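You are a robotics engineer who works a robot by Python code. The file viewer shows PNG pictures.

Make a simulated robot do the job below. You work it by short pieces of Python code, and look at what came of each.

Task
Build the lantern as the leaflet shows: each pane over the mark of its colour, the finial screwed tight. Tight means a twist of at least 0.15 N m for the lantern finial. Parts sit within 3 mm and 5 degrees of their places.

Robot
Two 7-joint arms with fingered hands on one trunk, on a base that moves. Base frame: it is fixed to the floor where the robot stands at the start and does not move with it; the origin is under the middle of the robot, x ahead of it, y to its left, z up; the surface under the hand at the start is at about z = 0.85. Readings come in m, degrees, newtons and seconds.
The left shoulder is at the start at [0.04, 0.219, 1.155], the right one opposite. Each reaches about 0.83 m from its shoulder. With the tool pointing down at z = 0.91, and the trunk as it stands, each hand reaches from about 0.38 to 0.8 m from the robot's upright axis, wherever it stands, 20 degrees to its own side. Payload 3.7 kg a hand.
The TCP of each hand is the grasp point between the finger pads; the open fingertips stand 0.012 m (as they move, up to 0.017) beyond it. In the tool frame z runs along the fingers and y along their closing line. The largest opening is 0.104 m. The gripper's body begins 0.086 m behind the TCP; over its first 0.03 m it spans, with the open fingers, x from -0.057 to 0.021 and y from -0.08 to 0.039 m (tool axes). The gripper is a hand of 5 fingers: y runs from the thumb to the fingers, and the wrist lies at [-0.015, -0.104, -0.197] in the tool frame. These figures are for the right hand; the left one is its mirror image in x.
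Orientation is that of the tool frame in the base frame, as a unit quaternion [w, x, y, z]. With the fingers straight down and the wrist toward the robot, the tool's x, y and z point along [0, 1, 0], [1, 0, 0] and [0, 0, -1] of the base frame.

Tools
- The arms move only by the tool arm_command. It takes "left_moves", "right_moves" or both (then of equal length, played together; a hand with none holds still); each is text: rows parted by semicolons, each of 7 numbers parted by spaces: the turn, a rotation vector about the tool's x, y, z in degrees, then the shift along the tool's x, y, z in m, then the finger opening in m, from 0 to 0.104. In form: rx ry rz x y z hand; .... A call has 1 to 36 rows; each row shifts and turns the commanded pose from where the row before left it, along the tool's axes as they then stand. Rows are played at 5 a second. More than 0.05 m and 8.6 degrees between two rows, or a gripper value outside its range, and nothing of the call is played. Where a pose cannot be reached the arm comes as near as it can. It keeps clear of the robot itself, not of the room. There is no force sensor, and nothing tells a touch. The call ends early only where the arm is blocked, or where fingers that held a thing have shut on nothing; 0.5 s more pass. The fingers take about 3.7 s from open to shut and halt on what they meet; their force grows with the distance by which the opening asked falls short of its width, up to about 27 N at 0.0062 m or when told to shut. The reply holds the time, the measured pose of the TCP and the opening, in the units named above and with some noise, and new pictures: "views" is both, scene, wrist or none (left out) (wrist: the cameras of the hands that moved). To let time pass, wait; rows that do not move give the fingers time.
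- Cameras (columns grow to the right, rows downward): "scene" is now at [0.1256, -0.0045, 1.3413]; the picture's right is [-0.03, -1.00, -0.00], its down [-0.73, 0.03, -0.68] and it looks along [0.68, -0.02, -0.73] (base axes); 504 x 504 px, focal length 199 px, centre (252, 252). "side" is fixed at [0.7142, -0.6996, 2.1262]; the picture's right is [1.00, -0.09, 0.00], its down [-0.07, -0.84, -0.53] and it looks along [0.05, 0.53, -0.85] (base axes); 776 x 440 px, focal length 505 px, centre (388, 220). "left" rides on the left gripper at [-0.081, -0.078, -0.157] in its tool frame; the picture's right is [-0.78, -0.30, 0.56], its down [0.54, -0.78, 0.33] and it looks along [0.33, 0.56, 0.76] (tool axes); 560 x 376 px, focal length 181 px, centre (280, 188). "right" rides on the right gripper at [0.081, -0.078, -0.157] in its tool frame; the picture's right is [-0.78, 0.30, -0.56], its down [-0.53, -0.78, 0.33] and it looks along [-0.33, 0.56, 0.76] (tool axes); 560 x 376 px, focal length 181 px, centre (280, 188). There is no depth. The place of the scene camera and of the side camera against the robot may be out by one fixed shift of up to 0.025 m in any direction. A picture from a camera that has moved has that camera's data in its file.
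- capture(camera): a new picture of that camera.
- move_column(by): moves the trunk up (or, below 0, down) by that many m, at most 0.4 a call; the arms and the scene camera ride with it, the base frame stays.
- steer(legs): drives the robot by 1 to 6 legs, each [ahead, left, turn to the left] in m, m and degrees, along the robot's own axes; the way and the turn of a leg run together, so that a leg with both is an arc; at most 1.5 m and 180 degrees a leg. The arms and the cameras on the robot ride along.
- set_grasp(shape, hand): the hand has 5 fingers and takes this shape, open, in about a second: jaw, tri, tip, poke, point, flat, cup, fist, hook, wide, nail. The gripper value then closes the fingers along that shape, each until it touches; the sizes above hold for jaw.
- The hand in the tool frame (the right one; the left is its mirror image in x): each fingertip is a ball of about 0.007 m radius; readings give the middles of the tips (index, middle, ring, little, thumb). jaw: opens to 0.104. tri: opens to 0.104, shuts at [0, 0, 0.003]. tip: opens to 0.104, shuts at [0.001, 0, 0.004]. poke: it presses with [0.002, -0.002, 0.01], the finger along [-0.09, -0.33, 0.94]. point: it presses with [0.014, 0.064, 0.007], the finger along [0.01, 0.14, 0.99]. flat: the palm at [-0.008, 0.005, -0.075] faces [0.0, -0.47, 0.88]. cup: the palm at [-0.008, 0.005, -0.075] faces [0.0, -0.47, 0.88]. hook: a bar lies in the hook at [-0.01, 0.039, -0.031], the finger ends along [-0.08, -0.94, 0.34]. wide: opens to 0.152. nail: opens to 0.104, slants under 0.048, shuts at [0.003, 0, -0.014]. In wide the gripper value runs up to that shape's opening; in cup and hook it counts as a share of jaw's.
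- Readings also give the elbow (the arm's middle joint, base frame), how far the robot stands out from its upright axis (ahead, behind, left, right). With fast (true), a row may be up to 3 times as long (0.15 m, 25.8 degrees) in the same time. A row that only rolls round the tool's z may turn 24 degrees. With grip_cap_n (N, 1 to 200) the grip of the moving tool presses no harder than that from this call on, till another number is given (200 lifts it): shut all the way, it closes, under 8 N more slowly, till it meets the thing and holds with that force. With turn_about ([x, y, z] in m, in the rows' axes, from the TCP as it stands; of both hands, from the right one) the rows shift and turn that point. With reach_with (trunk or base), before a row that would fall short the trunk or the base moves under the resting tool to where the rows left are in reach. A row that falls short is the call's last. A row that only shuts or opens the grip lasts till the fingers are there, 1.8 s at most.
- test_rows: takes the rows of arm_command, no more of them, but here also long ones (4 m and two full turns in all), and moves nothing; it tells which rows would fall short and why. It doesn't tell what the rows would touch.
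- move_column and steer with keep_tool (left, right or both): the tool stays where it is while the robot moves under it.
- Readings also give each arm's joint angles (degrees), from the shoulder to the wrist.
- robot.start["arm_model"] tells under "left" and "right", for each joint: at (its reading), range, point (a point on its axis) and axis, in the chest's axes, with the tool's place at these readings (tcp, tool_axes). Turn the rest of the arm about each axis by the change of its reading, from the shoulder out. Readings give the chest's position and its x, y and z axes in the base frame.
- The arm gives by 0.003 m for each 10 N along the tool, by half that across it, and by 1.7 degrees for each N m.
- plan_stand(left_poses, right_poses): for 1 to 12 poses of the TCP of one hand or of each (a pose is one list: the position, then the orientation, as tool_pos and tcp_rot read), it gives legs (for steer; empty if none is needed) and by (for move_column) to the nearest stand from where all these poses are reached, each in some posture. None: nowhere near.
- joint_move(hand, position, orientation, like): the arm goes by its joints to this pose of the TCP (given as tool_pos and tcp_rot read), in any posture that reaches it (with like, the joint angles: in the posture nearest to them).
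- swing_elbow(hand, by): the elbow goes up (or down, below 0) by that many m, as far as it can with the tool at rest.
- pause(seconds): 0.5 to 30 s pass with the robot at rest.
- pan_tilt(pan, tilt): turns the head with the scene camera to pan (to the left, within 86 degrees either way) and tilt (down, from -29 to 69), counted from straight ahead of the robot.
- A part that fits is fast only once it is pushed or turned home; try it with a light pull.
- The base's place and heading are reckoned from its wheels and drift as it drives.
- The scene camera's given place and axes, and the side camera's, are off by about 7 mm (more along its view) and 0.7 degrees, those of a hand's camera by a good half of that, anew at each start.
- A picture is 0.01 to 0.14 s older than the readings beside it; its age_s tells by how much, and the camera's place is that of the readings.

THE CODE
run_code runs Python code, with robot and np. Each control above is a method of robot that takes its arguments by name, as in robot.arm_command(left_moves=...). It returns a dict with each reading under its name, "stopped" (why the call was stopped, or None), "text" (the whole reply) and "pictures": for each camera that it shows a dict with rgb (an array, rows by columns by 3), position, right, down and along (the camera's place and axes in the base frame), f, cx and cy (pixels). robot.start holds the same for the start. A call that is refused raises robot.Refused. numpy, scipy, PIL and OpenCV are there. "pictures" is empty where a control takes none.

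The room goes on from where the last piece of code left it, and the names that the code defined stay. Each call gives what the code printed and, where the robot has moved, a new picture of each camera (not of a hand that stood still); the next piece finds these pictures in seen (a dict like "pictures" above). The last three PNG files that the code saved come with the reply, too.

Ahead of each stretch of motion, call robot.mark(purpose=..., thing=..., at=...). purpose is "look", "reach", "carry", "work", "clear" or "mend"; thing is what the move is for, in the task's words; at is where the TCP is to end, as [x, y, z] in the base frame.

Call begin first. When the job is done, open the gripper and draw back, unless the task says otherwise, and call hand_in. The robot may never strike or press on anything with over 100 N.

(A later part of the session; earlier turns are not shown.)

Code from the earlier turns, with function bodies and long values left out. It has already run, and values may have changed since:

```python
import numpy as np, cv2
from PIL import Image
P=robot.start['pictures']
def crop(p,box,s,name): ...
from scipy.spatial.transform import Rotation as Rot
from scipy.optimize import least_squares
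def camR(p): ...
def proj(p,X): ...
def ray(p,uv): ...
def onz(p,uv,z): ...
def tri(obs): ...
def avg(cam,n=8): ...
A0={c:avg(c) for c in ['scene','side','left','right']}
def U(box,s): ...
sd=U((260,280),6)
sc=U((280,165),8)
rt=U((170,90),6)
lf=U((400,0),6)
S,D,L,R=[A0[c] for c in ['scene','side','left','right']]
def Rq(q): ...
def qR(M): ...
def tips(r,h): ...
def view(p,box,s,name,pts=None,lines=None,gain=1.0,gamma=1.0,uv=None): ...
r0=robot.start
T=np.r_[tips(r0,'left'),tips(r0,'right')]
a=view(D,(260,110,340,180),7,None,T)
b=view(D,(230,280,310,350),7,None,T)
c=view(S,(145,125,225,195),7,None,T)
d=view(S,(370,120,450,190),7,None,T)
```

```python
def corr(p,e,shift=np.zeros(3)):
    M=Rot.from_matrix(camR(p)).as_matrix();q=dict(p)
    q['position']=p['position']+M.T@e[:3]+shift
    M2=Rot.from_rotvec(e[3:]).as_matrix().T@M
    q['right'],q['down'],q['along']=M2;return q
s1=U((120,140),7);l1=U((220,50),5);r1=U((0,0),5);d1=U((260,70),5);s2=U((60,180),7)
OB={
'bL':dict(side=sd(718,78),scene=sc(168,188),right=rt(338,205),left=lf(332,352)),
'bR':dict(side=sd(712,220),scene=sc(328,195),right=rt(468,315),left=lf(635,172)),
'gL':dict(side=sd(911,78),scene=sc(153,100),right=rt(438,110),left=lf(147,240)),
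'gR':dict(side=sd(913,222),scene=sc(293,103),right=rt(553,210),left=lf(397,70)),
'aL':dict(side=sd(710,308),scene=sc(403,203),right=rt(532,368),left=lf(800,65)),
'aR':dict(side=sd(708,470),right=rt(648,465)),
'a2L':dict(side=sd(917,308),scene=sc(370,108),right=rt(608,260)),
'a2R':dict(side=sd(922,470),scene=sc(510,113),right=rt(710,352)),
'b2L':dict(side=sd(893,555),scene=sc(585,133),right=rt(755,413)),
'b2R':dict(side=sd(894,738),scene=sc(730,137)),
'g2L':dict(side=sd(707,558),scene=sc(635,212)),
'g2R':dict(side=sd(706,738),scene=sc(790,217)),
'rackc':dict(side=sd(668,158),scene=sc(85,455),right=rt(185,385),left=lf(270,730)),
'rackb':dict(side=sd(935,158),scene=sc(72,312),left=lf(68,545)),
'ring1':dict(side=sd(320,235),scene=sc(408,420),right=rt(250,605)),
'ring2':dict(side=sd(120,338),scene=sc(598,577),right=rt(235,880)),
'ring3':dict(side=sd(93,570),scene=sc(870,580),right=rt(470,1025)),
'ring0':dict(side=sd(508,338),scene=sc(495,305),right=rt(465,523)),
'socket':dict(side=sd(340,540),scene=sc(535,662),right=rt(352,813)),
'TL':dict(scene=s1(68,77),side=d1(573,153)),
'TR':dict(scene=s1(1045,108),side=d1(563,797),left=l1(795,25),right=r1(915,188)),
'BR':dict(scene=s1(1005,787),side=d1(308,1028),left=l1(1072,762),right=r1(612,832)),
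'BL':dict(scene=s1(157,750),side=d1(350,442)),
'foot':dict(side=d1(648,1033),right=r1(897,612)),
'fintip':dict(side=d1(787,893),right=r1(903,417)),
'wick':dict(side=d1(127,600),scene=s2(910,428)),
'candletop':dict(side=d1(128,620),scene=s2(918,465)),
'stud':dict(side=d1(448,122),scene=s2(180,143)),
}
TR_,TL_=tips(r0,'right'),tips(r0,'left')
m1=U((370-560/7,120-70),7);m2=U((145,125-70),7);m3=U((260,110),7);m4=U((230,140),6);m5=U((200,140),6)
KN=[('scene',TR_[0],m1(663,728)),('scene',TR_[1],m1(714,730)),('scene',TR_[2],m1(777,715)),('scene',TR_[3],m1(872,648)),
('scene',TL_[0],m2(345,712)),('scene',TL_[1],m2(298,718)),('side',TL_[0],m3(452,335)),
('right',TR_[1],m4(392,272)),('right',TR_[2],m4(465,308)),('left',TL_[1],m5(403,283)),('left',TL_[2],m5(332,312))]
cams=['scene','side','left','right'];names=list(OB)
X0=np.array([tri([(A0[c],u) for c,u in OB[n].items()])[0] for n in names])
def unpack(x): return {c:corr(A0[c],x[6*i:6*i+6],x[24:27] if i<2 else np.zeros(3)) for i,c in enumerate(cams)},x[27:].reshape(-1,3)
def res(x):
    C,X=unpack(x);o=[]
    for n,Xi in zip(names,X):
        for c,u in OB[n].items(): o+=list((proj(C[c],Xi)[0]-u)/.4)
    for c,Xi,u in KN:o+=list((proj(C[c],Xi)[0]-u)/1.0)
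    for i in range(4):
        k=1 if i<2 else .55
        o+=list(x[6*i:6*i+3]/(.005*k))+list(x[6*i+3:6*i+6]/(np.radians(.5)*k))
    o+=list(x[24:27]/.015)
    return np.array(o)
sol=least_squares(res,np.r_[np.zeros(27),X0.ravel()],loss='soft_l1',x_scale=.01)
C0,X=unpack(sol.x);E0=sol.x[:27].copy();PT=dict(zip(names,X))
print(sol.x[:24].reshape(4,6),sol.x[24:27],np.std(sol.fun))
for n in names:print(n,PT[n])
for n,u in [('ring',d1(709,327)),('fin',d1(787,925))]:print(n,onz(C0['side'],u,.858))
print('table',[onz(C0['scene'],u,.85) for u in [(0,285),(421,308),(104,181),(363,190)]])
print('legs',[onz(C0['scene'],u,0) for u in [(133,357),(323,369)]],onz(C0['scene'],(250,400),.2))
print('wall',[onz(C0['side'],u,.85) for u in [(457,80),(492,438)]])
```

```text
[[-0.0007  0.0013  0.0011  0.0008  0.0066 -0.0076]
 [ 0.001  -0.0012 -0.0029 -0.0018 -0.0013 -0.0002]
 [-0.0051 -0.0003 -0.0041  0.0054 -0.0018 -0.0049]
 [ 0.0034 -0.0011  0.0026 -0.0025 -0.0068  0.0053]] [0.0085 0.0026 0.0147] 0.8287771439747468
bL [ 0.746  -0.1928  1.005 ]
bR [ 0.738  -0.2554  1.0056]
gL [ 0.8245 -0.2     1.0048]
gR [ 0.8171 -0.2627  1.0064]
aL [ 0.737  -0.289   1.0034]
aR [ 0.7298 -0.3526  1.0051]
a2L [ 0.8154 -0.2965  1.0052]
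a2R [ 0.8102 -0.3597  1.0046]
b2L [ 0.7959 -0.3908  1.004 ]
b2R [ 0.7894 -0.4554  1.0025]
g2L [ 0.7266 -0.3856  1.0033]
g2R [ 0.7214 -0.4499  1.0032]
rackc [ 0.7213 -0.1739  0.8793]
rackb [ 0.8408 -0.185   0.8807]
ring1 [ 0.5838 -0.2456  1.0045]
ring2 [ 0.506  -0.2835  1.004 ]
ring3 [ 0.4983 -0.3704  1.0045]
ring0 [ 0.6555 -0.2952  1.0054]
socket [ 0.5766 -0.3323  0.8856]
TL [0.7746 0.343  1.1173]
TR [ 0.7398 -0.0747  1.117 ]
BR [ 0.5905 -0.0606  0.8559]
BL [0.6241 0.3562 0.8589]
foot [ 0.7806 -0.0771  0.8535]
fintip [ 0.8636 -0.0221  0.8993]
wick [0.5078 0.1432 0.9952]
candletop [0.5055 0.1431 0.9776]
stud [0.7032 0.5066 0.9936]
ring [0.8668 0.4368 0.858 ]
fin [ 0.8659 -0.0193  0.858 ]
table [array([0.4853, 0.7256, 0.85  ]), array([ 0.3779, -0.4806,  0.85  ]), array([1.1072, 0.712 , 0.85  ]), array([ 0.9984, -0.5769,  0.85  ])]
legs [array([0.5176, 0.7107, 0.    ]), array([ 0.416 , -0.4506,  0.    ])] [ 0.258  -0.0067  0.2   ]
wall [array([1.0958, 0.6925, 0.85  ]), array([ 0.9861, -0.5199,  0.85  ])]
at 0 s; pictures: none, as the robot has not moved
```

```python
AM=robot.start['arm_model']
def rod(a,t):
    K=np.array([[0,-a[2],a[1]],[a[2],0,-a[0]],[-a[1],a[0],0]]);return np.eye(3)+np.sin(t)*K+(1-np.cos(t))*K@K
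ARM={h:dict(at=np.array(m['at']),rng=np.array(m['range']),pt=np.array(m['point']),ax=np.array(m['axis'])/np.linalg.norm(m['axis'],axis=1)[:,None],tcp=np.array(m['tcp']),R=Rot.from_matrix(np.array(m['tool_axes']).T).as_matrix()) for h,m in AM.items()}
def fk(h,q):
    m=ARM[h];M=np.eye(3);t=np.zeros(3);ps=[];axs=[]
    for i in range(7):
        p=M@m['pt'][i]+t;a=M@m['ax'][i];ps.append(p);axs.append(a)
        Ri=rod(a,np.radians(q[i]-m['at'][i]));M=Ri@M;t=Ri@(t-p)+p
    return M@m['tcp']+t,M@m['R'],np.array(ps),np.array(axs)
def ik(h,p,Rm,q0,it=60,cen=0.15):
    m=ARM[h];q=np.array(q0,float);lo,hi=m['rng'].T;mid=(lo+hi)/2;half=(hi-lo)/2
    for k in range(it):
        x,M,ps,axs=fk(h,q)
        e=np.r_[p-x,0.3*Rot.from_matrix(Rm@M.T).as_rotvec()]
        J=np.r_[np.cross(axs,x-ps).T,0.3*axs.T]
        Jp=J.T@np.linalg.inv(J@J.T+1e-4*np.eye(6))
        u=(q-mid)/half;g=-cen*u**7*(k<it-8)
        dq=Jp@e+(np.eye(7)-Jp@J)@g
        dq*=min(1,0.3/(np.abs(dq).max()+1e-9))
        q=np.clip(q+np.degrees(dq),lo+2,hi-2)
    x,M,ps,axs=fk(h,q)
    return q,np.linalg.norm(np.r_[p-x,0.3*Rot.from_matrix(Rm@M.T).as_rotvec()]),np.min(np.minimum(q-lo,hi-q)),ps
R0=np.array([[0,1,0],[1,0,0],[0,0,-1.]]).T
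def Ryaw(psi,tilt=0,roll=0): return Rot.from_euler('z',psi,degrees=True).as_matrix()@R0@Rot.from_euler('xy',[tilt,roll],degrees=True).as_matrix()
def yawrange(h,p,q0):
    out={}
    qs,e,m,_=ik(h,p,Ryaw(0),q0,80)
    for sg in (1,-1):
        q=qs
        for psi in range(0,181*sg,15*sg):
            q,e,m,ps=ik(h,p,Ryaw(psi),q,25)
            if e<.002: out[psi]=int(m)
    return dict(sorted(out.items()))
qr=r0['right_joint angles']
for cz in (1.22,):
  for x in (.38,.45,.55,.65):
    for y in (-.3,-.2,-.1,0.,.2):
      for z in (1.0,1.17):
        o=yawrange('right',np.array([x,y,z-cz]),qr)
        print(x,y,z,o)
```

```text
0.38 -0.3 1.0 {-180: 11, -165: 10, -150: 10, -135: 10, -120: 10, -105: 11, -90: 10, -75: 9, -60: 7, -45: 6, -30: 4, -15: 4, 0: 6, 15: 10, 30: 4}
0.38 -0.3 1.17 {-120: 2, -105: 3, -90: 4, -75: 6, -60: 7, -45: 7, -30: 10, -15: 12, 0: 14, 15: 17, 30: 4}
0.38 -0.2 1.0 {-180: 17, -165: 15, -150: 14, -135: 14, -120: 15, -105: 15, -90: 16, -75: 17, -60: 14, -45: 9, -30: 5, -15: 2, 0: 2, 15: 4, 30: 7, 45: 7}
0.38 -0.2 1.17 {-180: 4, -165: 2, -150: 2, -135: 3, -120: 5, -105: 7, -90: 9, -75: 11, -60: 13, -45: 15, -30: 13, -15: 11, 0: 10, 15: 12, 30: 15, 45: 5}
0.38 -0.1 1.0 {-180: 22, -165: 18, -150: 17, -135: 16, -120: 16, -105: 17, -90: 19, -75: 20, -60: 21, -45: 18, -30: 13, -15: 9, 0: 6, 15: 6, 30: 7, 45: 11, 60: 9}
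0.38 -0.1 1.17 {-180: 8, -165: 5, -150: 4, -135: 4, -120: 6, -105: 8, -90: 11, -75: 14, -60: 17, -45: 19, -30: 20, -15: 16, 0: 14, 15: 14, 30: 15, 45: 18, 60: 4}
0.38 0.0 1.0 {-180: 23, -165: 18, -150: 15, -135: 13, -120: 13, -105: 14, -90: 14, -75: 15, -60: 17, -45: 21, -30: 25, -15: 22, 0: 18, 15: 15, 30: 15, 45: 17, 60: 21, 75: 2}
0.38 0.0 1.17 {-180: 10, -165: 4, -150: 2, -120: 2, -105: 5, -90: 9, -75: 13, -60: 16, -45: 20, -30: 23, -15: 27, 0: 25, 15: 23, 30: 22, 45: 24, 60: 18}
0.38 0.2 1.0 {0: 3, 15: 8, 30: 13, 45: 17, 60: 20, 75: 15}
0.38 0.2 1.17 {0: 6, 15: 11, 30: 15, 45: 19, 60: 21, 75: 6}
0.45 -0.3 1.0 {-180: 8, -165: 7, -150: 8, -135: 9, -120: 10, -105: 12, -90: 12, -75: 13, -60: 13, -45: 16, -30: 19, -15: 18, 0: 20, 15: 23}
0.45 -0.3 1.17 {-120: 2, -105: 4, -90: 7, -75: 9, -60: 11, -45: 13, -30: 17, -15: 22, 0: 27, 15: 19}
0.45 -0.2 1.0 {-180: 12, -165: 10, -150: 10, -135: 11, -120: 12, -105: 14, -90: 15, -75: 16, -60: 17, -45: 18, -30: 19, -15: 17, 0: 17, 15: 18, 30: 22}
0.45 -0.2 1.17 {-120: 3, -105: 6, -90: 9, -75: 12, -60: 14, -45: 17, -30: 19, -15: 24, 0: 24, 15: 26, 30: 18}
0.45 -0.1 1.0 {-180: 14, -165: 11, -150: 10, -135: 10, -120: 12, -105: 14, -90: 16, -75: 18, -60: 20, -45: 21, -30: 23, -15: 22, 0: 20, 15: 20, 30: 22, 45: 23}
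0.45 -0.1 1.17 {-120: 2, -105: 5, -90: 9, -75: 13, -60: 16, -45: 19, -30: 22, -15: 26, 0: 27, 15: 27, 30: 29, 45: 14}
0.45 0.0 1.0 {-180: 12, -165: 7, -150: 5, -135: 5, -120: 7, -105: 9, -90: 13, -75: 16, -60: 19, -45: 22, -30: 25, -15: 29, 0: 30, 15: 29, 30: 29, 45: 32, 60: 13}
0.45 0.0 1.17 {-90: 5, -75: 10, -60: 15, -45: 20, -30: 23, -15: 28, 0: 33, 15: 35, 30: 36, 45: 26, 60: 5}
0.45 0.2 1.0 {0: 5, 15: 10, 30: 14, 45: 18, 60: 19}
0.45 0.2 1.17 {0: 5, 15: 10, 30: 15, 45: 18, 60: 13}
0.55 -0.3 1.0 {-135: 5, -120: 8, -105: 12, -90: 15, -75: 18, -60: 22, -45: 27, -30: 35, -15: 38, 0: 38, 15: 16}
0.55 -0.3 1.17 {-105: 4, -90: 8, -75: 12, -60: 16, -45: 20, -30: 25, -15: 32, 0: 29, 15: 10}
0.55 -0.2 1.0 {-135: 2, -120: 7, -105: 11, -90: 14, -75: 17, -60: 20, -45: 25, -30: 30, -15: 37, 0: 39, 15: 35, 30: 11}
0.55 -0.2 1.17 {-105: 2, -90: 7, -75: 12, -60: 16, -45: 20, -30: 24, -15: 30, 0: 36, 15: 26, 30: 6}
0.55 -0.1 1.0 {-120: 2, -105: 8, -90: 12, -75: 16, -60: 20, -45: 24, -30: 29, -15: 36, 0: 39, 15: 44, 30: 29, 45: 2}
0.55 -0.1 1.17 {-90: 4, -75: 10, -60: 16, -45: 20, -30: 24, -15: 30, 0: 36, 15: 39, 30: 19}
0.55 0.0 1.0 {-90: 5, -75: 11, -60: 16, -45: 22, -30: 28, -15: 33, 0: 38, 15: 42, 30: 40, 45: 15}
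0.55 0.0 1.17 {-75: 4, -60: 12, -45: 18, -30: 24, -15: 30, 0: 36, 15: 41, 30: 28, 45: 7}
0.55 0.2 1.0 {15: 6, 30: 10, 45: 12}
0.55 0.2 1.17 {15: 3, 30: 7, 45: 8}
0.65 -0.3 1.0 {-90: 20, -75: 25, -60: 31, -45: 38, -30: 44, -15: 47, 0: 26}
0.65 -0.3 1.17 {-75: 16, -60: 22, -45: 28, -30: 35, -15: 35, 0: 16}
0.65 -0.2 1.0 {-90: 10, -75: 21, -60: 27, -45: 34, -30: 41, -15: 45, 0: 40, 15: 18}
0.65 -0.2 1.17 {-75: 12, -60: 19, -45: 25, -30: 31, -15: 38, 0: 29, 15: 10}
0.65 -0.1 1.0 {-75: 7, -60: 22, -45: 29, -30: 35, -15: 40, 0: 45, 15: 30, 30: 5}
0.65 -0.1 1.17 {-60: 16, -45: 23, -30: 29, -15: 36, 0: 38, 15: 20}
0.65 0.0 1.0 {-45: 9, -30: 18, -15: 24, 0: 29, 15: 32, 30: 13}
0.65 0.0 1.17 {-30: 13, -15: 21, 0: 26, 15: 25, 30: 5}
0.65 0.2 1.0 {}
0.65 0.2 1.17 {}
at 0 s; pictures: none, as the robot has not moved
```

```python
qr2=np.array(qr)+[0,0,0,0,180,0,180];qr2[5]*=-1
print(fk('right',qr)[0],fk('right',qr2)[0])
for cz in (1.22,):
  for x in (.38,.45,.55,.65,.7):
    for y in (-.3,-.15,0.,.2):
      for z in (1.0,1.17):
        o=yawrange('right',np.array([x,y,z-cz]),qr2)
        print(x,y,z,o)
```

```text
[ 0.5035 -0.307   0.0385] [ 0.5035 -0.3068  0.0385]
0.38 -0.3 1.0 {-105: 2, -90: 8, -75: 6, -60: 4, -45: 6, -30: 4, -15: 4, 0: 6, 15: 10, 30: 15, 45: 20, 60: 27, 75: 33, 90: 35, 105: 25, 120: 17, 135: 12, 150: 9, 165: 8, 180: 7}
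0.38 -0.3 1.17 {-120: 4, -105: 5, -90: 5, -75: 6, -60: 6, -45: 7, -30: 9, -15: 12, 0: 14, 15: 17, 30: 22, 45: 27, 60: 32, 75: 26, 90: 19, 105: 12, 120: 6, 135: 2}
0.38 -0.15 1.0 {-75: 5, -60: 15, -45: 13, -30: 8, -15: 5, 0: 3, 15: 4, 30: 6, 45: 11, 60: 16, 75: 22, 90: 28, 105: 34, 120: 34, 135: 26, 150: 19, 165: 15, 180: 13}
0.38 -0.15 1.17 {-120: 2, -105: 10, -90: 14, -75: 15, -60: 16, -45: 17, -30: 16, -15: 13, 0: 11, 15: 12, 30: 14, 45: 18, 60: 23, 75: 29, 90: 35, 105: 27, 120: 19, 135: 13, 150: 8, 165: 4}
0.38 0.0 1.0 {-75: 5, -60: 11, -45: 20, -30: 20, -15: 22, 0: 18, 15: 15, 30: 15, 45: 17, 60: 21, 75: 26, 90: 32, 105: 39, 120: 43, 135: 33, 150: 25, 165: 19, 180: 14}
0.38 0.0 1.17 {-105: 6, -90: 11, -75: 14, -60: 17, -45: 20, -30: 23, -15: 26, 0: 25, 15: 23, 30: 22, 45: 24, 60: 28, 75: 32, 90: 38, 105: 35, 120: 27, 135: 19, 150: 13, 165: 7, 180: 2}
0.38 0.2 1.0 {0: 4, 15: 9, 30: 14, 45: 18, 60: 21, 75: 22, 90: 22, 105: 19, 120: 15, 135: 9, 150: 2}
0.38 0.2 1.17 {0: 6, 15: 11, 30: 15, 45: 19, 60: 21, 75: 21, 90: 20, 105: 16, 120: 12, 135: 6}
0.45 -0.3 1.0 {-120: 3, -105: 11, -90: 10, -75: 9, -60: 8, -45: 12, -30: 19, -15: 18, 0: 20, 15: 23, 30: 29, 45: 35, 60: 42, 75: 39, 90: 30, 105: 21, 120: 15, 135: 10, 150: 7, 165: 5, 180: 4}
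0.45 -0.3 1.17 {-135: 2, -120: 3, -105: 5, -90: 7, -75: 9, -60: 10, -45: 12, -30: 15, -15: 21, 0: 27, 15: 30, 30: 35, 45: 36, 60: 32, 75: 25, 90: 18, 105: 11, 120: 4}
0.45 -0.15 1.0 {-105: 2, -90: 9, -75: 16, -60: 15, -45: 15, -30: 16, -15: 19, 0: 18, 15: 19, 30: 21, 45: 26, 60: 32, 75: 38, 90: 45, 105: 36, 120: 27, 135: 20, 150: 14, 165: 10, 180: 7}
0.45 -0.15 1.17 {-120: 5, -105: 8, -90: 11, -75: 13, -60: 16, -45: 18, -30: 20, -15: 24, 0: 25, 15: 26, 30: 28, 45: 33, 60: 38, 75: 38, 90: 30, 105: 22, 120: 15, 135: 8, 150: 2}
0.45 0.0 1.0 {-105: 2, -90: 9, -75: 16, -60: 17, -45: 18, -30: 20, -15: 23, 0: 29, 15: 29, 30: 29, 45: 32, 60: 36, 75: 42, 90: 49, 105: 45, 120: 34, 135: 25, 150: 18, 165: 12, 180: 7}
0.45 0.0 1.17 {-90: 5, -75: 10, -60: 15, -45: 19, -30: 22, -15: 26, 0: 31, 15: 35, 30: 36, 45: 38, 60: 42, 75: 44, 90: 38, 105: 30, 120: 21, 135: 13, 150: 6}
0.45 0.2 1.0 {0: 6, 15: 11, 30: 15, 45: 18, 60: 20, 75: 20, 90: 18, 105: 13, 120: 7}
0.45 0.2 1.17 {0: 5, 15: 10, 30: 15, 45: 17, 60: 19, 75: 18, 90: 15, 105: 10}
0.55 -0.3 1.0 {-135: 5, -120: 8, -105: 10, -90: 11, -75: 11, -60: 13, -45: 18, -30: 26, -15: 35, 0: 43, 15: 47, 30: 52, 45: 49, 60: 42, 75: 32, 90: 23, 105: 14, 120: 6}
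0.55 -0.3 1.17 {-105: 3, -90: 8, -75: 11, -60: 14, -45: 17, -30: 21, -15: 27, 0: 32, 15: 37, 30: 38, 45: 35, 60: 29, 75: 21, 90: 12, 105: 2}
0.55 -0.15 1.0 {-120: 5, -105: 9, -90: 12, -75: 14, -60: 15, -45: 16, -30: 20, -15: 27, 0: 36, 15: 42, 30: 46, 45: 51, 60: 52, 75: 45, 90: 35, 105: 26, 120: 17, 135: 8}
0.55 -0.15 1.17 {-90: 6, -75: 11, -60: 15, -45: 18, -30: 22, -15: 26, 0: 32, 15: 39, 30: 43, 45: 43, 60: 39, 75: 31, 90: 23, 105: 14, 120: 3}
0.55 0.0 1.0 {-90: 5, -75: 11, -60: 14, -45: 17, -30: 20, -15: 25, 0: 33, 15: 43, 30: 46, 45: 47, 60: 47, 75: 44, 90: 39, 105: 33, 120: 22}
0.55 0.0 1.17 {-75: 4, -60: 11, -45: 17, -30: 22, -15: 26, 0: 32, 15: 39, 30: 44, 45: 45, 60: 44, 75: 38, 90: 30, 105: 20, 120: 5}
0.55 0.2 1.0 {15: 6, 30: 10, 45: 12, 60: 11, 75: 8}
0.55 0.2 1.17 {15: 3, 30: 7, 45: 9, 60: 7}
0.65 -0.3 1.0 {-90: 14, -75: 16, -60: 20, -45: 26, -30: 34, -15: 41, 0: 47, 15: 51, 30: 50, 45: 44, 60: 25}
0.65 -0.3 1.17 {-75: 13, -60: 17, -45: 21, -30: 26, -15: 31, 0: 35, 15: 37, 30: 36, 45: 30}
0.65 -0.15 1.0 {-75: 14, -60: 17, -45: 21, -30: 27, -15: 35, 0: 42, 15: 49, 30: 52, 45: 50, 60: 44, 75: 25}
0.65 -0.15 1.17 {-75: 5, -60: 14, -45: 19, -30: 24, -15: 29, 0: 34, 15: 39, 30: 40, 45: 38, 60: 31}
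0.65 0.0 1.0 {-45: 9, -30: 18, -15: 24, 0: 29, 15: 32, 30: 33, 45: 32, 60: 28, 75: 6}
0.65 0.0 1.17 {-30: 14, -15: 21, 0: 26, 15: 29, 30: 30, 45: 28, 60: 22}
0.65 0.2 1.0 {}
0.65 0.2 1.17 {}
0.7 -0.3 1.0 {-60: 29, -45: 34, -30: 40, -15: 46, 0: 49, 15: 42, 30: 28}
0.7 -0.3 1.17 {-45: 27, -30: 31, -15: 35, 0: 38, 15: 29}
0.7 -0.15 1.0 {-45: 26, -30: 33, -15: 38, 0: 41, 15: 42, 30: 41, 45: 27}
0.7 -0.15 1.17 {-45: 9, -30: 28, -15: 32, 0: 36, 15: 38, 30: 29}
0.7 0.0 1.0 {-15: 12, 0: 18, 15: 21, 30: 21}
0.7 0.0 1.17 {0: 5, 15: 10}
0.7 0.2 1.0 {}
0.7 0.2 1.17 {}
at 0 s; pictures: none, as the robot has not moved
```

```python
import time,pickle
from scipy.spatial.transform import Slerp
ST={k:v for k,v in robot.start.items() if k not in('pictures','arm_model')}
def upd(r):
    for k,v in r.items():
        if k!='pictures':ST[k]=v
    if r.get('stopped'):print('STOPPED',r['stopped'],r['text'])
    return r
def pose(h): return np.array(ST[h+'_tool_pos'],float),Rq(ST[h+'_tcp_rot'])
def ypr(M):
    return Rot.from_matrix(M@R0.T).as_euler('ZYX',degrees=True)
def show(h):
    p,M=pose(h);print(h,p,'ypr',np.round(ypr(M),2),'w',ST[h+'_width'],'q',ST[h+'_joint angles'],'t',ST['time'])
def sample(h,wps,v=.035,wv=7.,n=None,ease=True):
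    p,M=pose(h);ps=[p]+[np.array(w[0],float) for w in wps];Ms=[M]+[w[1] for w in wps]
    ts=[0]
    for i in range(len(wps)):
        vi=wps[i][3] if len(wps[i])>3 else v
        ts.append(ts[-1]+max(np.linalg.norm(ps[i+1]-ps[i])/vi,np.degrees(Rot.from_matrix(Ms[i].T@Ms[i+1]).magnitude())/wv,.05))
    ts=np.array(ts);T=ts[-1]
    if n is None:n=int(np.ceil(T+(1.6 if ease and T>1.5 else 0)))
    wgt=np.ones(n)
    if ease and n>=4: wgt[0]=wgt[-1]=.4;wgt[1]=wgt[-2]=.8
    tt=np.clip(np.cumsum(wgt)/wgt.sum()*T,0,T)
    sl=Slerp(ts,Rot.from_matrix(Ms));ps=np.array(ps)
    out=[]
    for t in tt:
        i=min(np.searchsorted(ts,t-1e-9)-1,len(wps)-1)
        out.append((np.array([np.interp(t,ts,ps[:,k]) for k in range(3)]),sl(t).as_matrix(),wps[max(i,0)][2]))
    return out
def torows(h,sm):
    p,M=pose(h);rows=[]
    for q,N,w in sm:
        rv=Rot.from_matrix(M.T@N).as_rotvec(degrees=True);d=M.T@(q-p)
        rows.append('%.4f %.4f %.4f %.5f %.5f %.5f %.4f'%(*rv,*d,w));p,M=q,N
    return rows
def go(h,wps,v=.035,wv=7.,test=False,**kw):
    rows=torows(h,sample(h,wps,v,wv))
    if test: return robot.test_rows(**{h+'_moves':';'.join(rows)})['text']
    for i in range(0,len(rows),36):
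        r=upd(robot.arm_command(**{h+'_moves':';'.join(rows[i:i+36])},**kw))
        if r['stopped']:break
    show(h);return r
def go2(lw,rw,v=.035,wv=7.,test=False,**kw):
    n=max(len(sample('left',lw,v,wv)),len(sample('right',rw,v,wv)))
    a=dict(left_moves=';'.join(torows('left',sample('left',lw,v,wv,n))),right_moves=';'.join(torows('right',sample('right',rw,v,wv,n))))
    if test:return robot.test_rows(**a)['text']
    r=upd(robot.arm_command(**a,**kw));show('left');show('right');return r
def grip(h,w,n=1,**kw):
    r=upd(robot.arm_command(**{h+'_moves':';'.join(['0 0 0 0 0 0 %.4f'%w]*n)},**kw));show(h);print(ST[h+'_fingertips']);return r
LOG=[];STAND=0
def snap(cs=('scene','side','left','right'),n=4):
    d={}
    for c in cs:
        p=avg(c,n);p['cam']=c;p['stand']=STAND;p['st']=dict(ST);p['id']=len(LOG);LOG.append(p);d[c]=p
    return d
for c in cams:
    p=A0[c];p['cam']=c;p['stand']=0;p['st']=dict(ST);p['id']=len(LOG);LOG.append(p)
def circ(c,r,n=32): a=np.linspace(0,2*np.pi,n+1);return np.array(c)+r*np.c_[np.cos(a),np.sin(a),0*a]
ls=[circ([.506,.143,z],.018) for z in (.855,.978)]
Image.fromarray(np.hstack([view(C0['side'],(270,180,310,230),10,None,lines=ls),view(C0['scene'],(175,235,215,285),10,None,lines=ls),view(C0['left'],(330,260,380,310),10,None,lines=ls)])).save('a.png')
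```

```text
at 0 s; pictures: a.png
```

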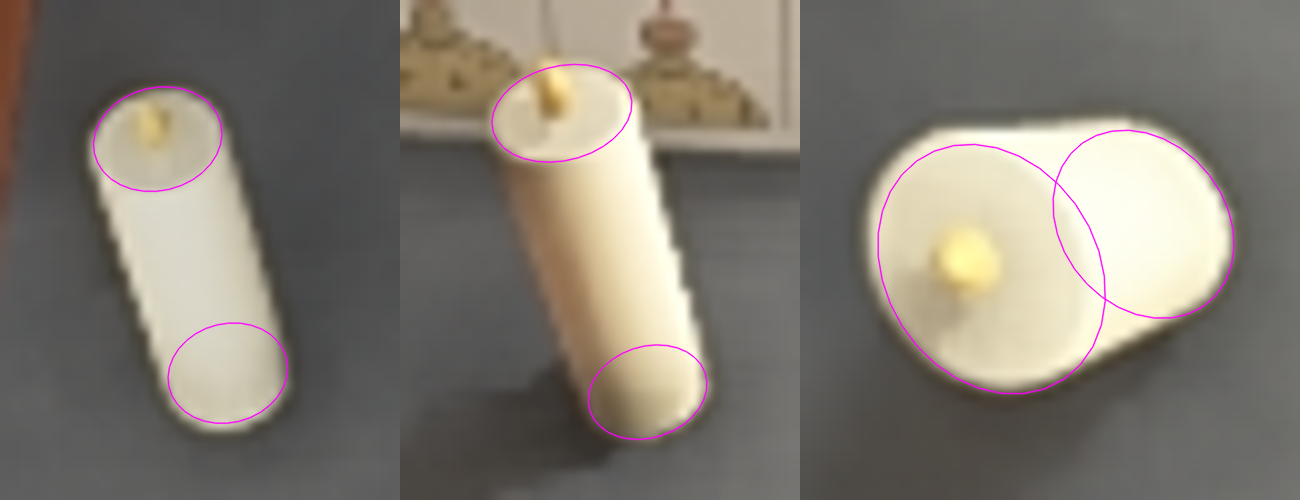

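```python
robot.mark(purpose='reach',thing='candle',at=[.507,.141,.962])
upd(robot.set_grasp(shape='tri',hand='left'))
r=go('left',[([.507,.141,1.02],Ryaw(-20),.07)],v=.03)
print(r['text'])
V=snap(('scene','side','left'))
```

```text
left [0.5072 0.1391 1.0198] ypr [-19.79  -0.32   0.06] w 0.07 q [82.0, 46.0, -67.8, 111.5, 65.0, -79.9, 43.1] t 3.4
time: 3.4
left_tool_pos: [0.5072, 0.1391, 1.0198]
left_tcp_rot: [0.002, 0.818, 0.575, 0.002]
left_width: 0.07
left_shape: tri
left_fingertips: [[-0.0082, 0.0415, 0.0038], [0.0088, 0.0422, 0.0035], [0.0243, -0.0075, -0.0548], [0.0349, -0.0081, -0.0611], [0.0, -0.043, 0.0035]]
left_joint angles: [82.0, 46.0, -67.8, 111.5, 65.0, -79.9, 43.1]
left_elbow: [0.2735, 0.434, 1.1322]
right_tool_pos: [0.5096, -0.3071, 1.1899]
right_tcp_rot: [0.0, 0.707, 0.707, -0.001]
right_width: 0.1035
right_shape: jaw
right_fingertips: [[0.0062, 0.0585, 0.0025], [-0.0108, 0.0586, 0.0038], [-0.0278, 0.0593, 0.0003], [-0.0427, 0.057, -0.0186], [-0.0008, -0.0585, 0.0015]]
right_joint angles: [92.3, 51.3, -46.0, 94.7, -110.4, 106.2, -147.8]
right_elbow: [0.2509, -0.4581, 1.177]
left joints allow a turn about the tool's z of: [180.0, -160.0]
trunk travel left (down, up): [-0.392, 0.079]
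robot x, y, heading: [0.0003, 0.0046, 0.1]
stands out: [0.586, 0.348, 0.506, 0.536]
chest position: [0.0035, -0.0005, 1.155]
chest axes: [[1.0, 0.0, -0.0023], [0.0, 1.0, 0.0005], [0.0023, -0.0005, 1.0]]
head pan, tilt: [-2.0, 47.2]
at 3 s; pictures: scene, left, side
```

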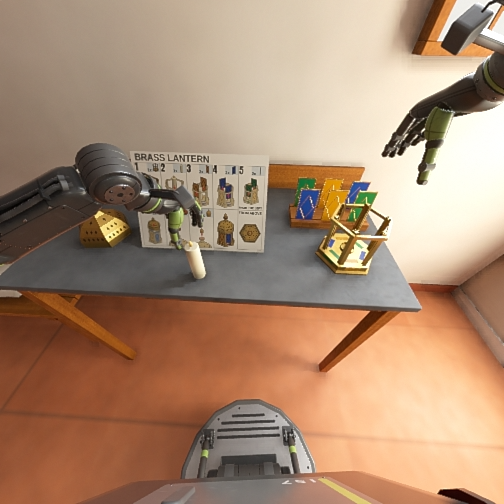

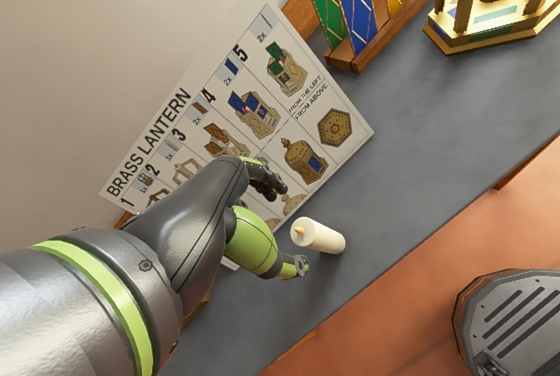

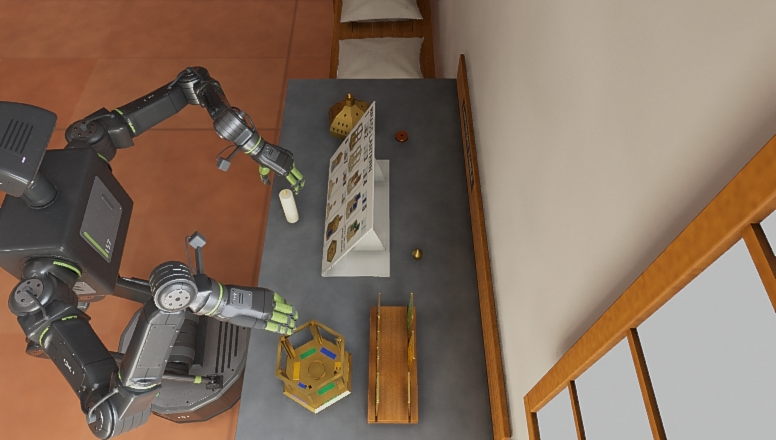

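```python
def cc(p):
    i=cams.index(p['cam']);return corr(p,E0[6*i:6*i+6],E0[24:27] if i<2 else np.zeros(3))
for p in LOG:
    if p['cam'] in('left','right'):
        h=p['cam'];M=Rq(p['st'][h+'_tcp_rot']);print(h,M.T@(p['position']-p['st'][h+'_tool_pos']),(camR(p)@M).ravel())
    else:print(p['cam'],p['position'],p['along'])
ls=[circ([.507,.143,z],.019) for z in (.853,.978)]
view(cc(V['left']),(230,150,370,290),7,'a.png',tips(ST,'left'),lines=ls)
p=cc(V['left']);q=proj(p,[PT[k] for k in('TL','TR','BR','BL')]);print(q)
H=cv2.getPerspectiveTransform(np.float32(q-.5),np.float32([[20,20],[1280,20],[1280,920],[20,920]]))
Image.fromarray(cv2.warpPerspective(p['rgb'],H,(1300,940),flags=cv2.INTER_CUBIC)).save('b.png')
```

```text
scene [ 0.1256 -0.0045  1.3413] [ 0.6777 -0.0226 -0.735 ]
side [ 0.7142 -0.6996  2.1262] [ 0.0463  0.5311 -0.8461]
left [-0.0824 -0.0773 -0.1573] [-0.7765 -0.2957  0.5565  0.534  -0.7776  0.3319  0.3346  0.555   0.7617]
right [ 0.0809 -0.0793 -0.1588] [-0.7767  0.2969 -0.5554 -0.5349 -0.7764  0.3332 -0.3324  0.556   0.7619]
scene [ 0.1251 -0.0041  1.3421] [ 0.6779 -0.0229 -0.7348]
side [ 0.7142 -0.6996  2.1262] [ 0.0463  0.5311 -0.8461]
left [-0.0808 -0.0782 -0.1577] [-0.7765 -0.2959  0.5563  0.5341 -0.7776  0.3318  0.3344  0.5548  0.7618]
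[[ 97.829  194.6661]
 [253.4301 -25.5547]
 [374.3887 132.7454]
 [235.2538 271.5942]]
at 3 s; pictures: a.png, b.png
```

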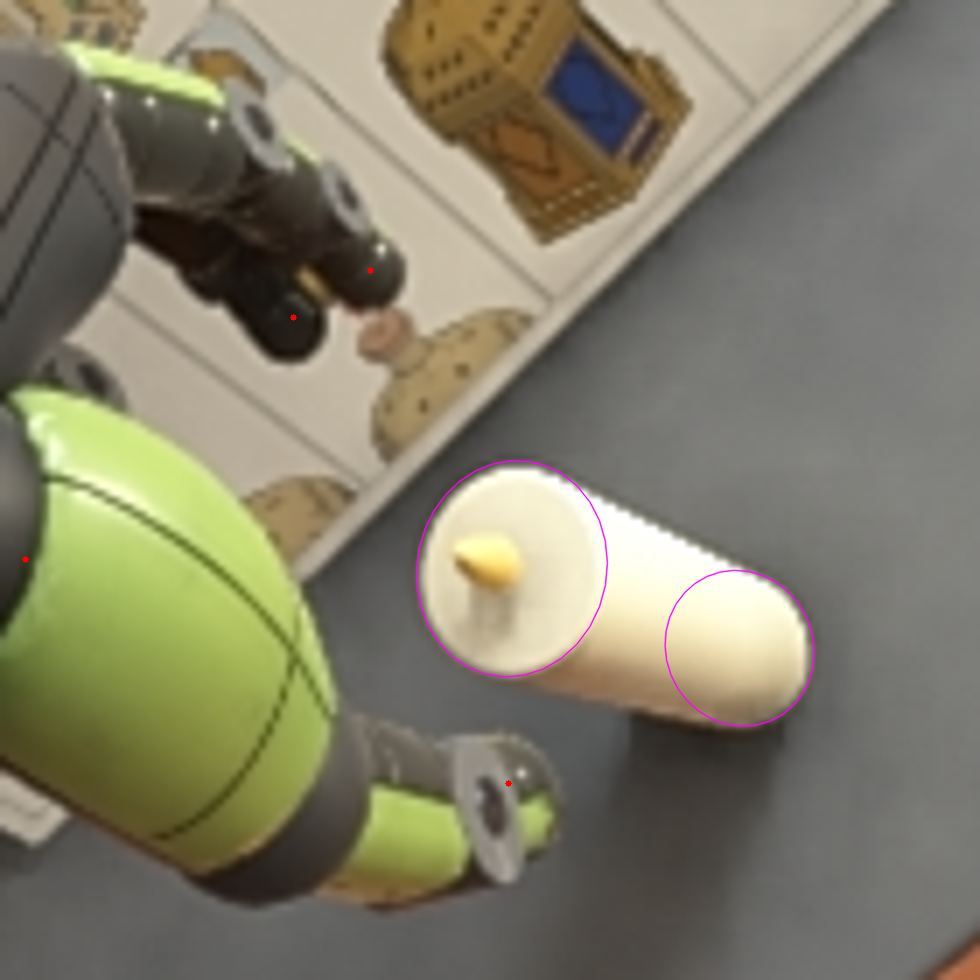

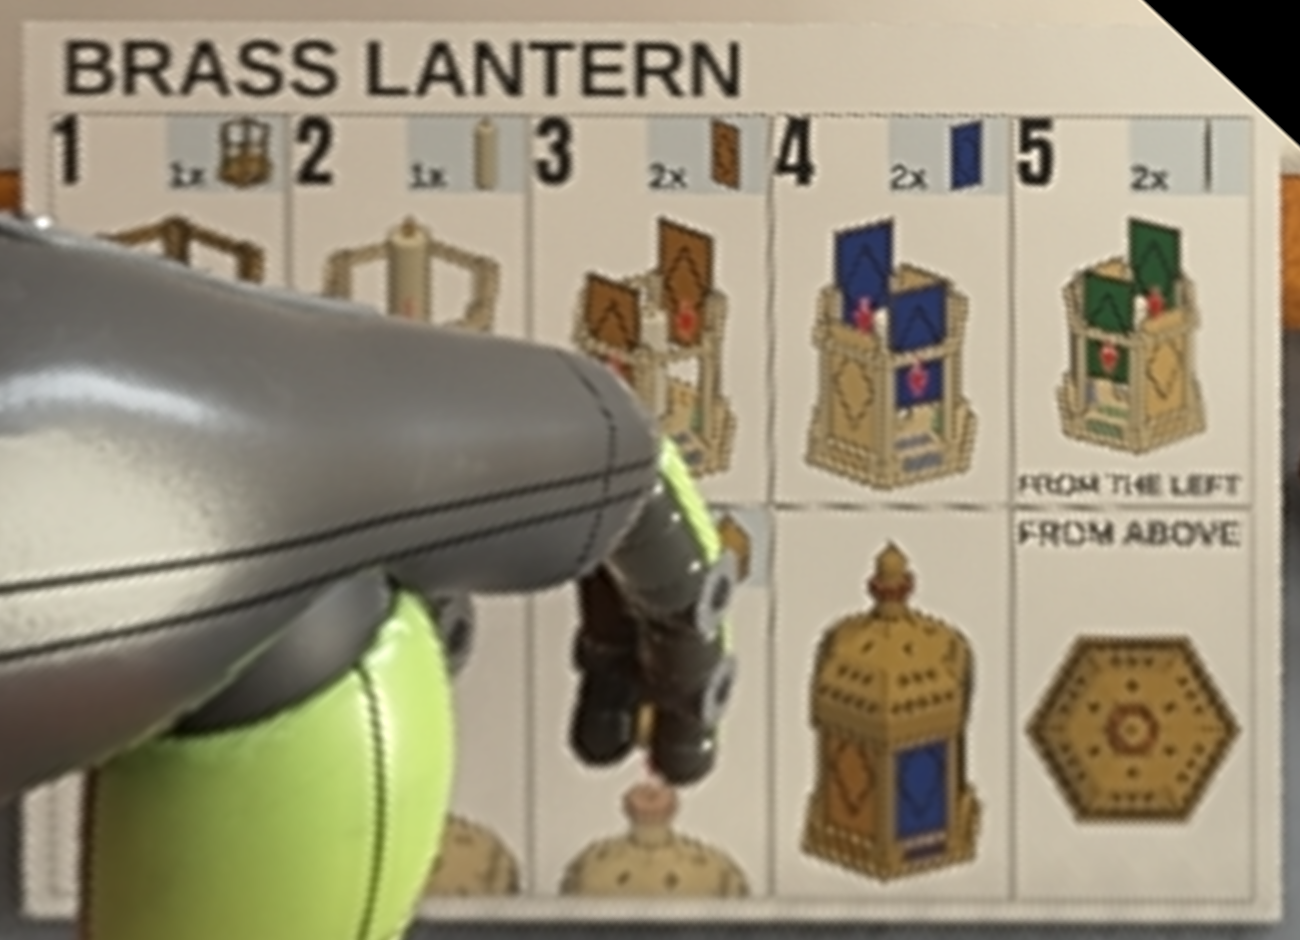

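```python
p=robot.capture(camera='right')['pictures']['right'];print(p['position'],A0['right']['position'])
MX=np.diag([-1.,1,1])
RCT={'left':Rot.from_matrix([[-0.7766,-0.2963,0.556],[0.5345,-0.777,0.3325],[0.3335,0.5555,0.7618]]).as_matrix()}
RCT['right']=MX@RCT['left']@MX
OFF={'left':np.array([-.0812,-.078,-.1574]),'right':np.array([.0812,-.078,-.1574])}
def tcp_of(p,h=None):
    h=h or p['cam'];M=Rot.from_matrix(camR(p)).as_matrix().T@RCT[h];return p['position']-M@OFF[h],M
DIFF=[]
def pose(h):
    p=robot.capture(camera=h)['pictures'][h];return tcp_of(p,h)
def show(h):
    p,M=pose(h);d=M.T@(np.array(ST[h+'_tool_pos'])-p);dr=Rot.from_matrix(M.T@Rq(ST[h+'_tcp_rot'])).as_rotvec(degrees=True);DIFF.append((h,d,dr))
    print(h,p,'read',ST[h+'_tool_pos'],'ypr',np.round(ypr(M),2),'w',ST[h+'_width'],'q',ST[h+'_joint angles'],'t',ST['time'])
show('left')
go('left',[([.507,.143,1.0],Ryaw(-20),.06),([.507,.143,.962],Ryaw(-20),.055)],v=.02)
grip('left',.025,1,grip_cap_n=14)
V=snap(('scene','side','left'))
view(cc(V['left']),(230,150,370,290),7,'a.png',tips(ST,'left'),lines=ls)
```

```text
[ 0.4309 -0.2269  1.3479] [ 0.4305 -0.2274  1.348 ]
left [0.5071 0.1397 1.0201] read [0.5072, 0.1391, 1.0198] ypr [-19.74  -0.29   0.09] w 0.07 q [82.0, 46.0, -67.8, 111.5, 65.0, -79.9, 43.1] t 3.4
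left [0.507  0.1427 0.9622] read [0.5076, 0.1419, 0.9616] ypr [-20.28   0.28  -0.14] w 0.0545 q [74.9, 47.3, -70.2, 112.3, 59.0, -74.2, 43.3] t 4.9
left [0.5071 0.1427 0.9624] read [0.5077, 0.1419, 0.9618] ypr [-20.29   0.24  -0.14] w 0.0309 q [75.0, 47.3, -70.2, 112.3, 59.0, -74.2, 43.3] t 6.2
[[-0.0083, 0.0218, 0.0044], [0.0089, 0.0225, 0.0025], [0.0252, -0.0069, -0.0612], [0.0353, -0.0084, -0.0667], [0.0, -0.023, 0.0027]]
at 6 s; pictures: scene, left, side, a.png
```

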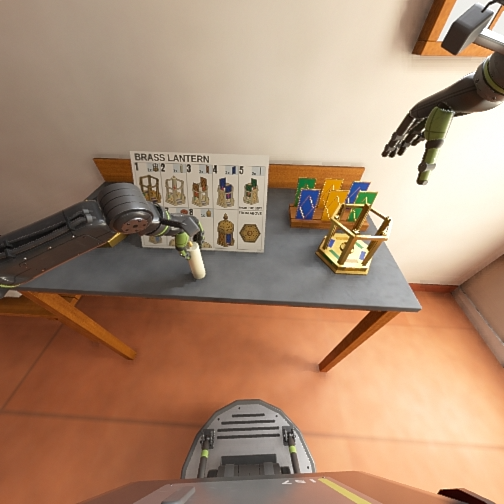

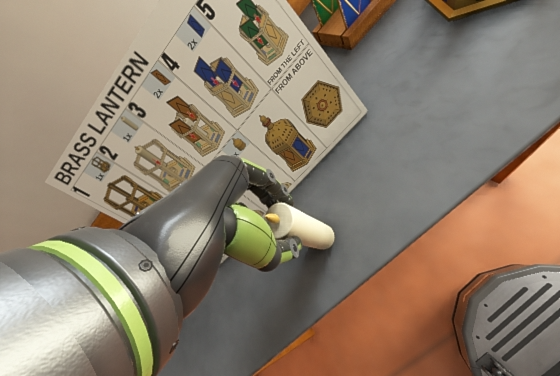

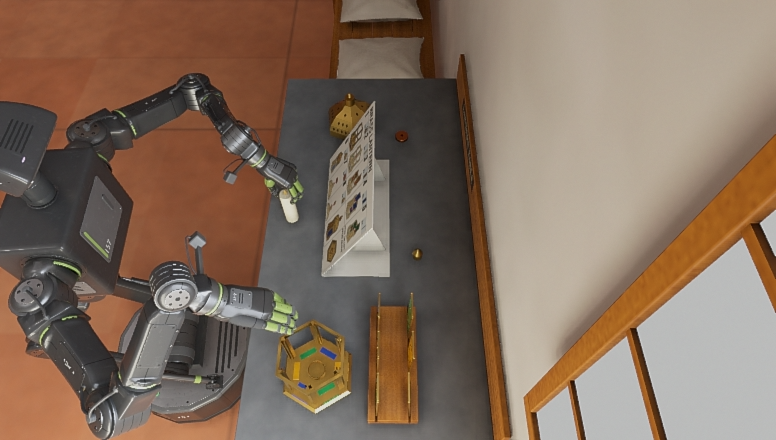

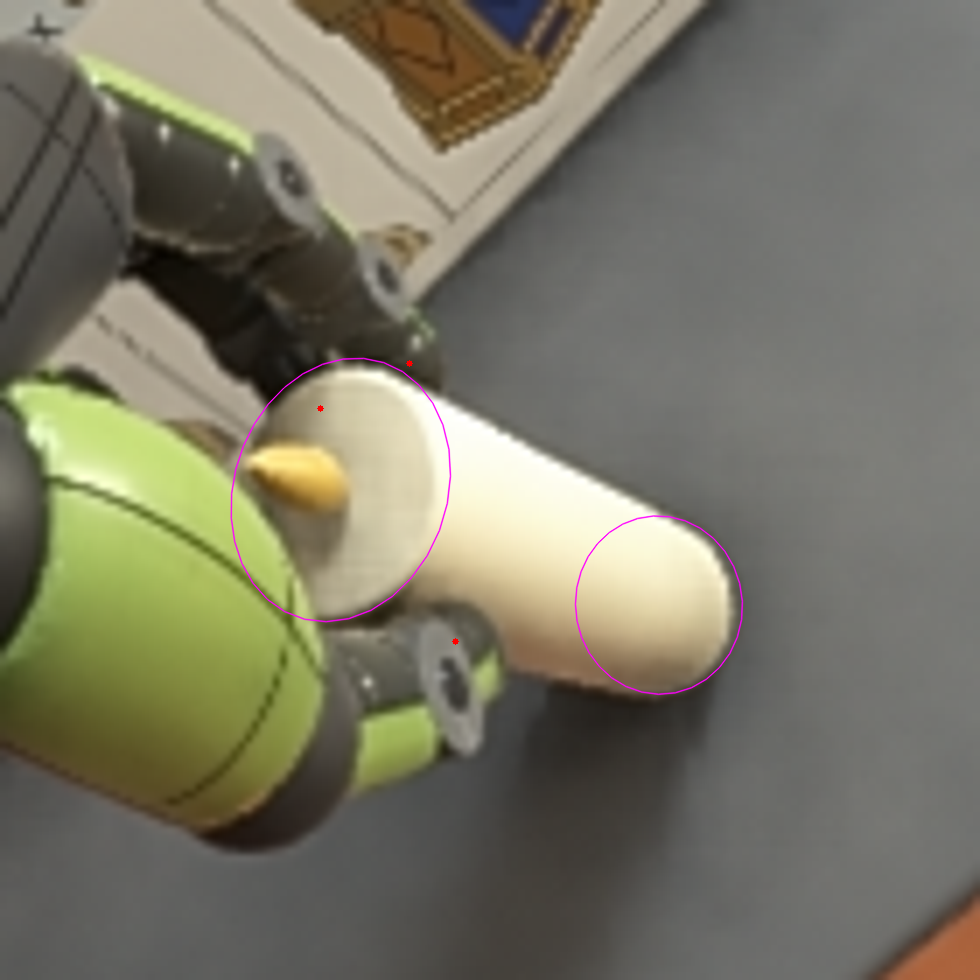

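```python
print([onz(C0['scene'],u,.2) for u in [(313,470),(300,430),(280,407),(250,400),(183,470)]])
robot.mark(purpose='carry',thing='candle',at=[.577,-.333,.99])
upd(robot.move_column(by=.06));show('left')
go('left',[([.47,.02,1.12],Ryaw(-35),.025),([.43,-.13,1.15],Ryaw(-50),.025)],v=.035)
V=snap()
print(ST['text'])
```

```text
[array([ 0.028 , -0.2484,  0.2   ]), array([ 0.1463, -0.2203,  0.2   ]), array([ 0.2276, -0.1438,  0.2   ]), array([ 0.258 , -0.0067,  0.2   ]), array([0.0452, 0.2611, 0.2   ])]
left [0.506  0.1435 1.0225] read [0.5068, 0.143, 1.0209] ypr [-20.35   0.31  -0.16] w 0.0309 q [76.3, 47.7, -71.4, 112.4, 59.7, -73.8, 43.7] t 7.5
left [ 0.4306 -0.1304  1.1498] read [0.431, -0.1303, 1.1496] ypr [-49.79  -0.08   0.14] w 0.0321 q [93.3, 6.1, -68.7, 95.6, 71.8, -82.3, 38.4] t 10.2
time: 10.2
left_tool_pos: [0.431, -0.1303, 1.1496]
left_tcp_rot: [0.0, 0.939, 0.344, 0.001]
left_width: 0.0321
left_shape: tri
left_fingertips: [[-0.0083, 0.0218, 0.0044], [0.0089, 0.0225, 0.0025], [0.0252, -0.0041, -0.0653], [0.0368, -0.0067, -0.0699], [-0.0012, -0.0229, 0.0029]]
left_joint angles: [93.3, 6.1, -68.7, 95.6, 71.8, -82.3, 38.4]
left_elbow: [0.3544, 0.2321, 1.2438]
right_tool_pos: [0.5109, -0.308, 1.2497]
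right_tcp_rot: [-0.001, 0.707, 0.707, 0.0]
right_width: 0.1035
right_shape: jaw
right_fingertips: [[0.0062, 0.0585, 0.0025], [-0.0108, 0.0586, 0.0038], [-0.0278, 0.0593, 0.0003], [-0.0427, 0.057, -0.0186], [-0.0008, -0.0585, 0.0015]]
right_joint angles: [92.7, 51.3, -46.3, 94.9, -110.2, 106.3, -147.4]
right_elbow: [0.2506, -0.4573, 1.2392]
left joints allow a turn about the tool's z of: [110.0, -100.0]
trunk travel left (down, up): [-0.452, 0.019]
robot x, y, heading: [0.0003, 0.0046, 0.1]
stands out: [0.586, 0.303, 0.292, 0.538]
chest position: [0.0032, -0.0028, 1.2158]
chest axes: [[1.0, 0.0, -0.0029], [0.0, 1.0, 0.002], [0.0029, -0.002, 1.0]]
head pan, tilt: [-2.0, 47.2]
at 10 s; pictures: scene, right, left, side
```

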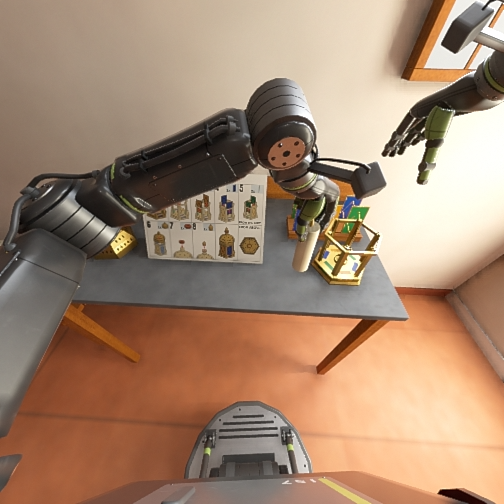

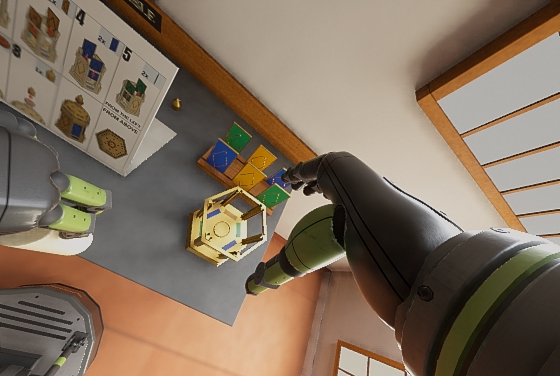

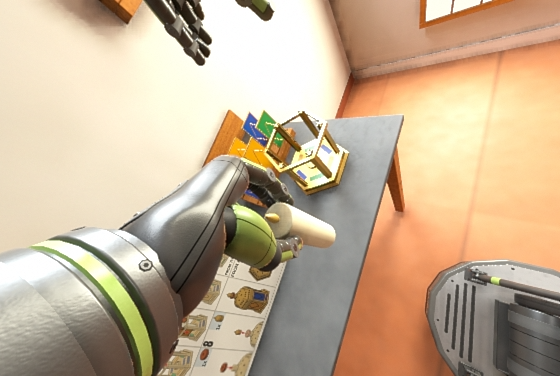

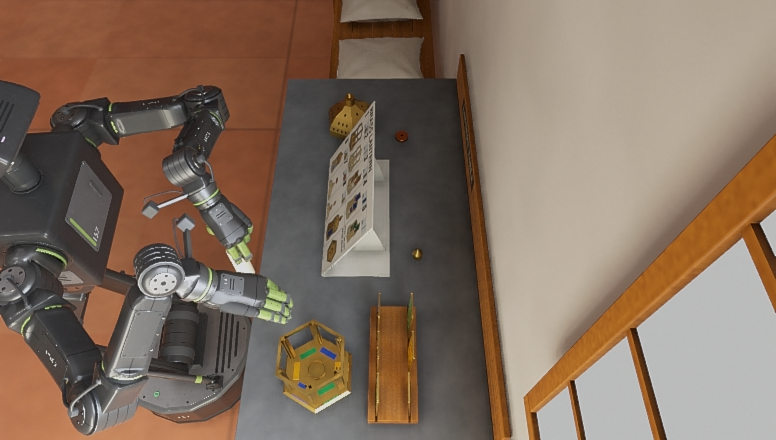

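```python
r=upd(robot.steer(legs=[[.14,-.17,0]]));print(r['text']);STAND=1
show('left');show('right');V=snap()
```

```text
time: 12.4
left_tool_pos: [0.5703, -0.3004, 1.1494]
left_tcp_rot: [0.001, 0.938, 0.346, -0.001]
left_width: 0.0321
left_shape: tri
left_fingertips: [[-0.0095, 0.0227, 0.0029], [0.0089, 0.0225, 0.0025], [0.0252, -0.0041, -0.0653], [0.0368, -0.0067, -0.0699], [0.0001, -0.0217, 0.0031]]
left_joint angles: [93.2, 6.3, -68.5, 95.8, 71.8, -82.2, 38.5]
left_elbow: [0.4939, 0.0667, 1.2421]
right_tool_pos: [0.6523, -0.4772, 1.2498]
right_tcp_rot: [-0.002, 0.705, 0.71, -0.001]
right_width: 0.1035
right_shape: jaw
right_fingertips: [[0.0062, 0.0585, 0.0025], [-0.0108, 0.0586, 0.0038], [-0.0278, 0.0593, 0.0003], [-0.0427, 0.057, -0.0186], [-0.0008, -0.0585, 0.0015]]
right_joint angles: [92.7, 51.3, -46.3, 94.9, -110.1, 106.4, -147.4]
right_elbow: [0.3919, -0.6269, 1.2403]
trunk travel left (down, up): [-0.453, 0.019]
robot x, y, heading: [0.1392, -0.1729, 0.4]
stands out: [0.586, 0.303, 0.292, 0.539]
chest position: [0.1433, -0.1758, 1.216]
chest axes: [[1.0, 0.0079, -0.0035], [-0.0079, 1.0, 0.0026], [0.0035, -0.0026, 1.0]]
head pan, tilt: [-2.0, 47.2]
left [ 0.5714 -0.3001  1.1513] read [0.5703, -0.3004, 1.1494] ypr [-49.32  -0.19  -0.07] w 0.0321 q [93.2, 6.3, -68.5, 95.8, 71.8, -82.2, 38.5] t 12.4
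right [ 0.652  -0.4774  1.2492] read [0.6523, -0.4772, 1.2498] ypr [0.4  0.11 0.07] w 0.1035 q [92.7, 51.3, -46.3, 94.9, -110.1, 106.4, -147.4] t 12.4
at 12 s; pictures: scene, right, left, side
```

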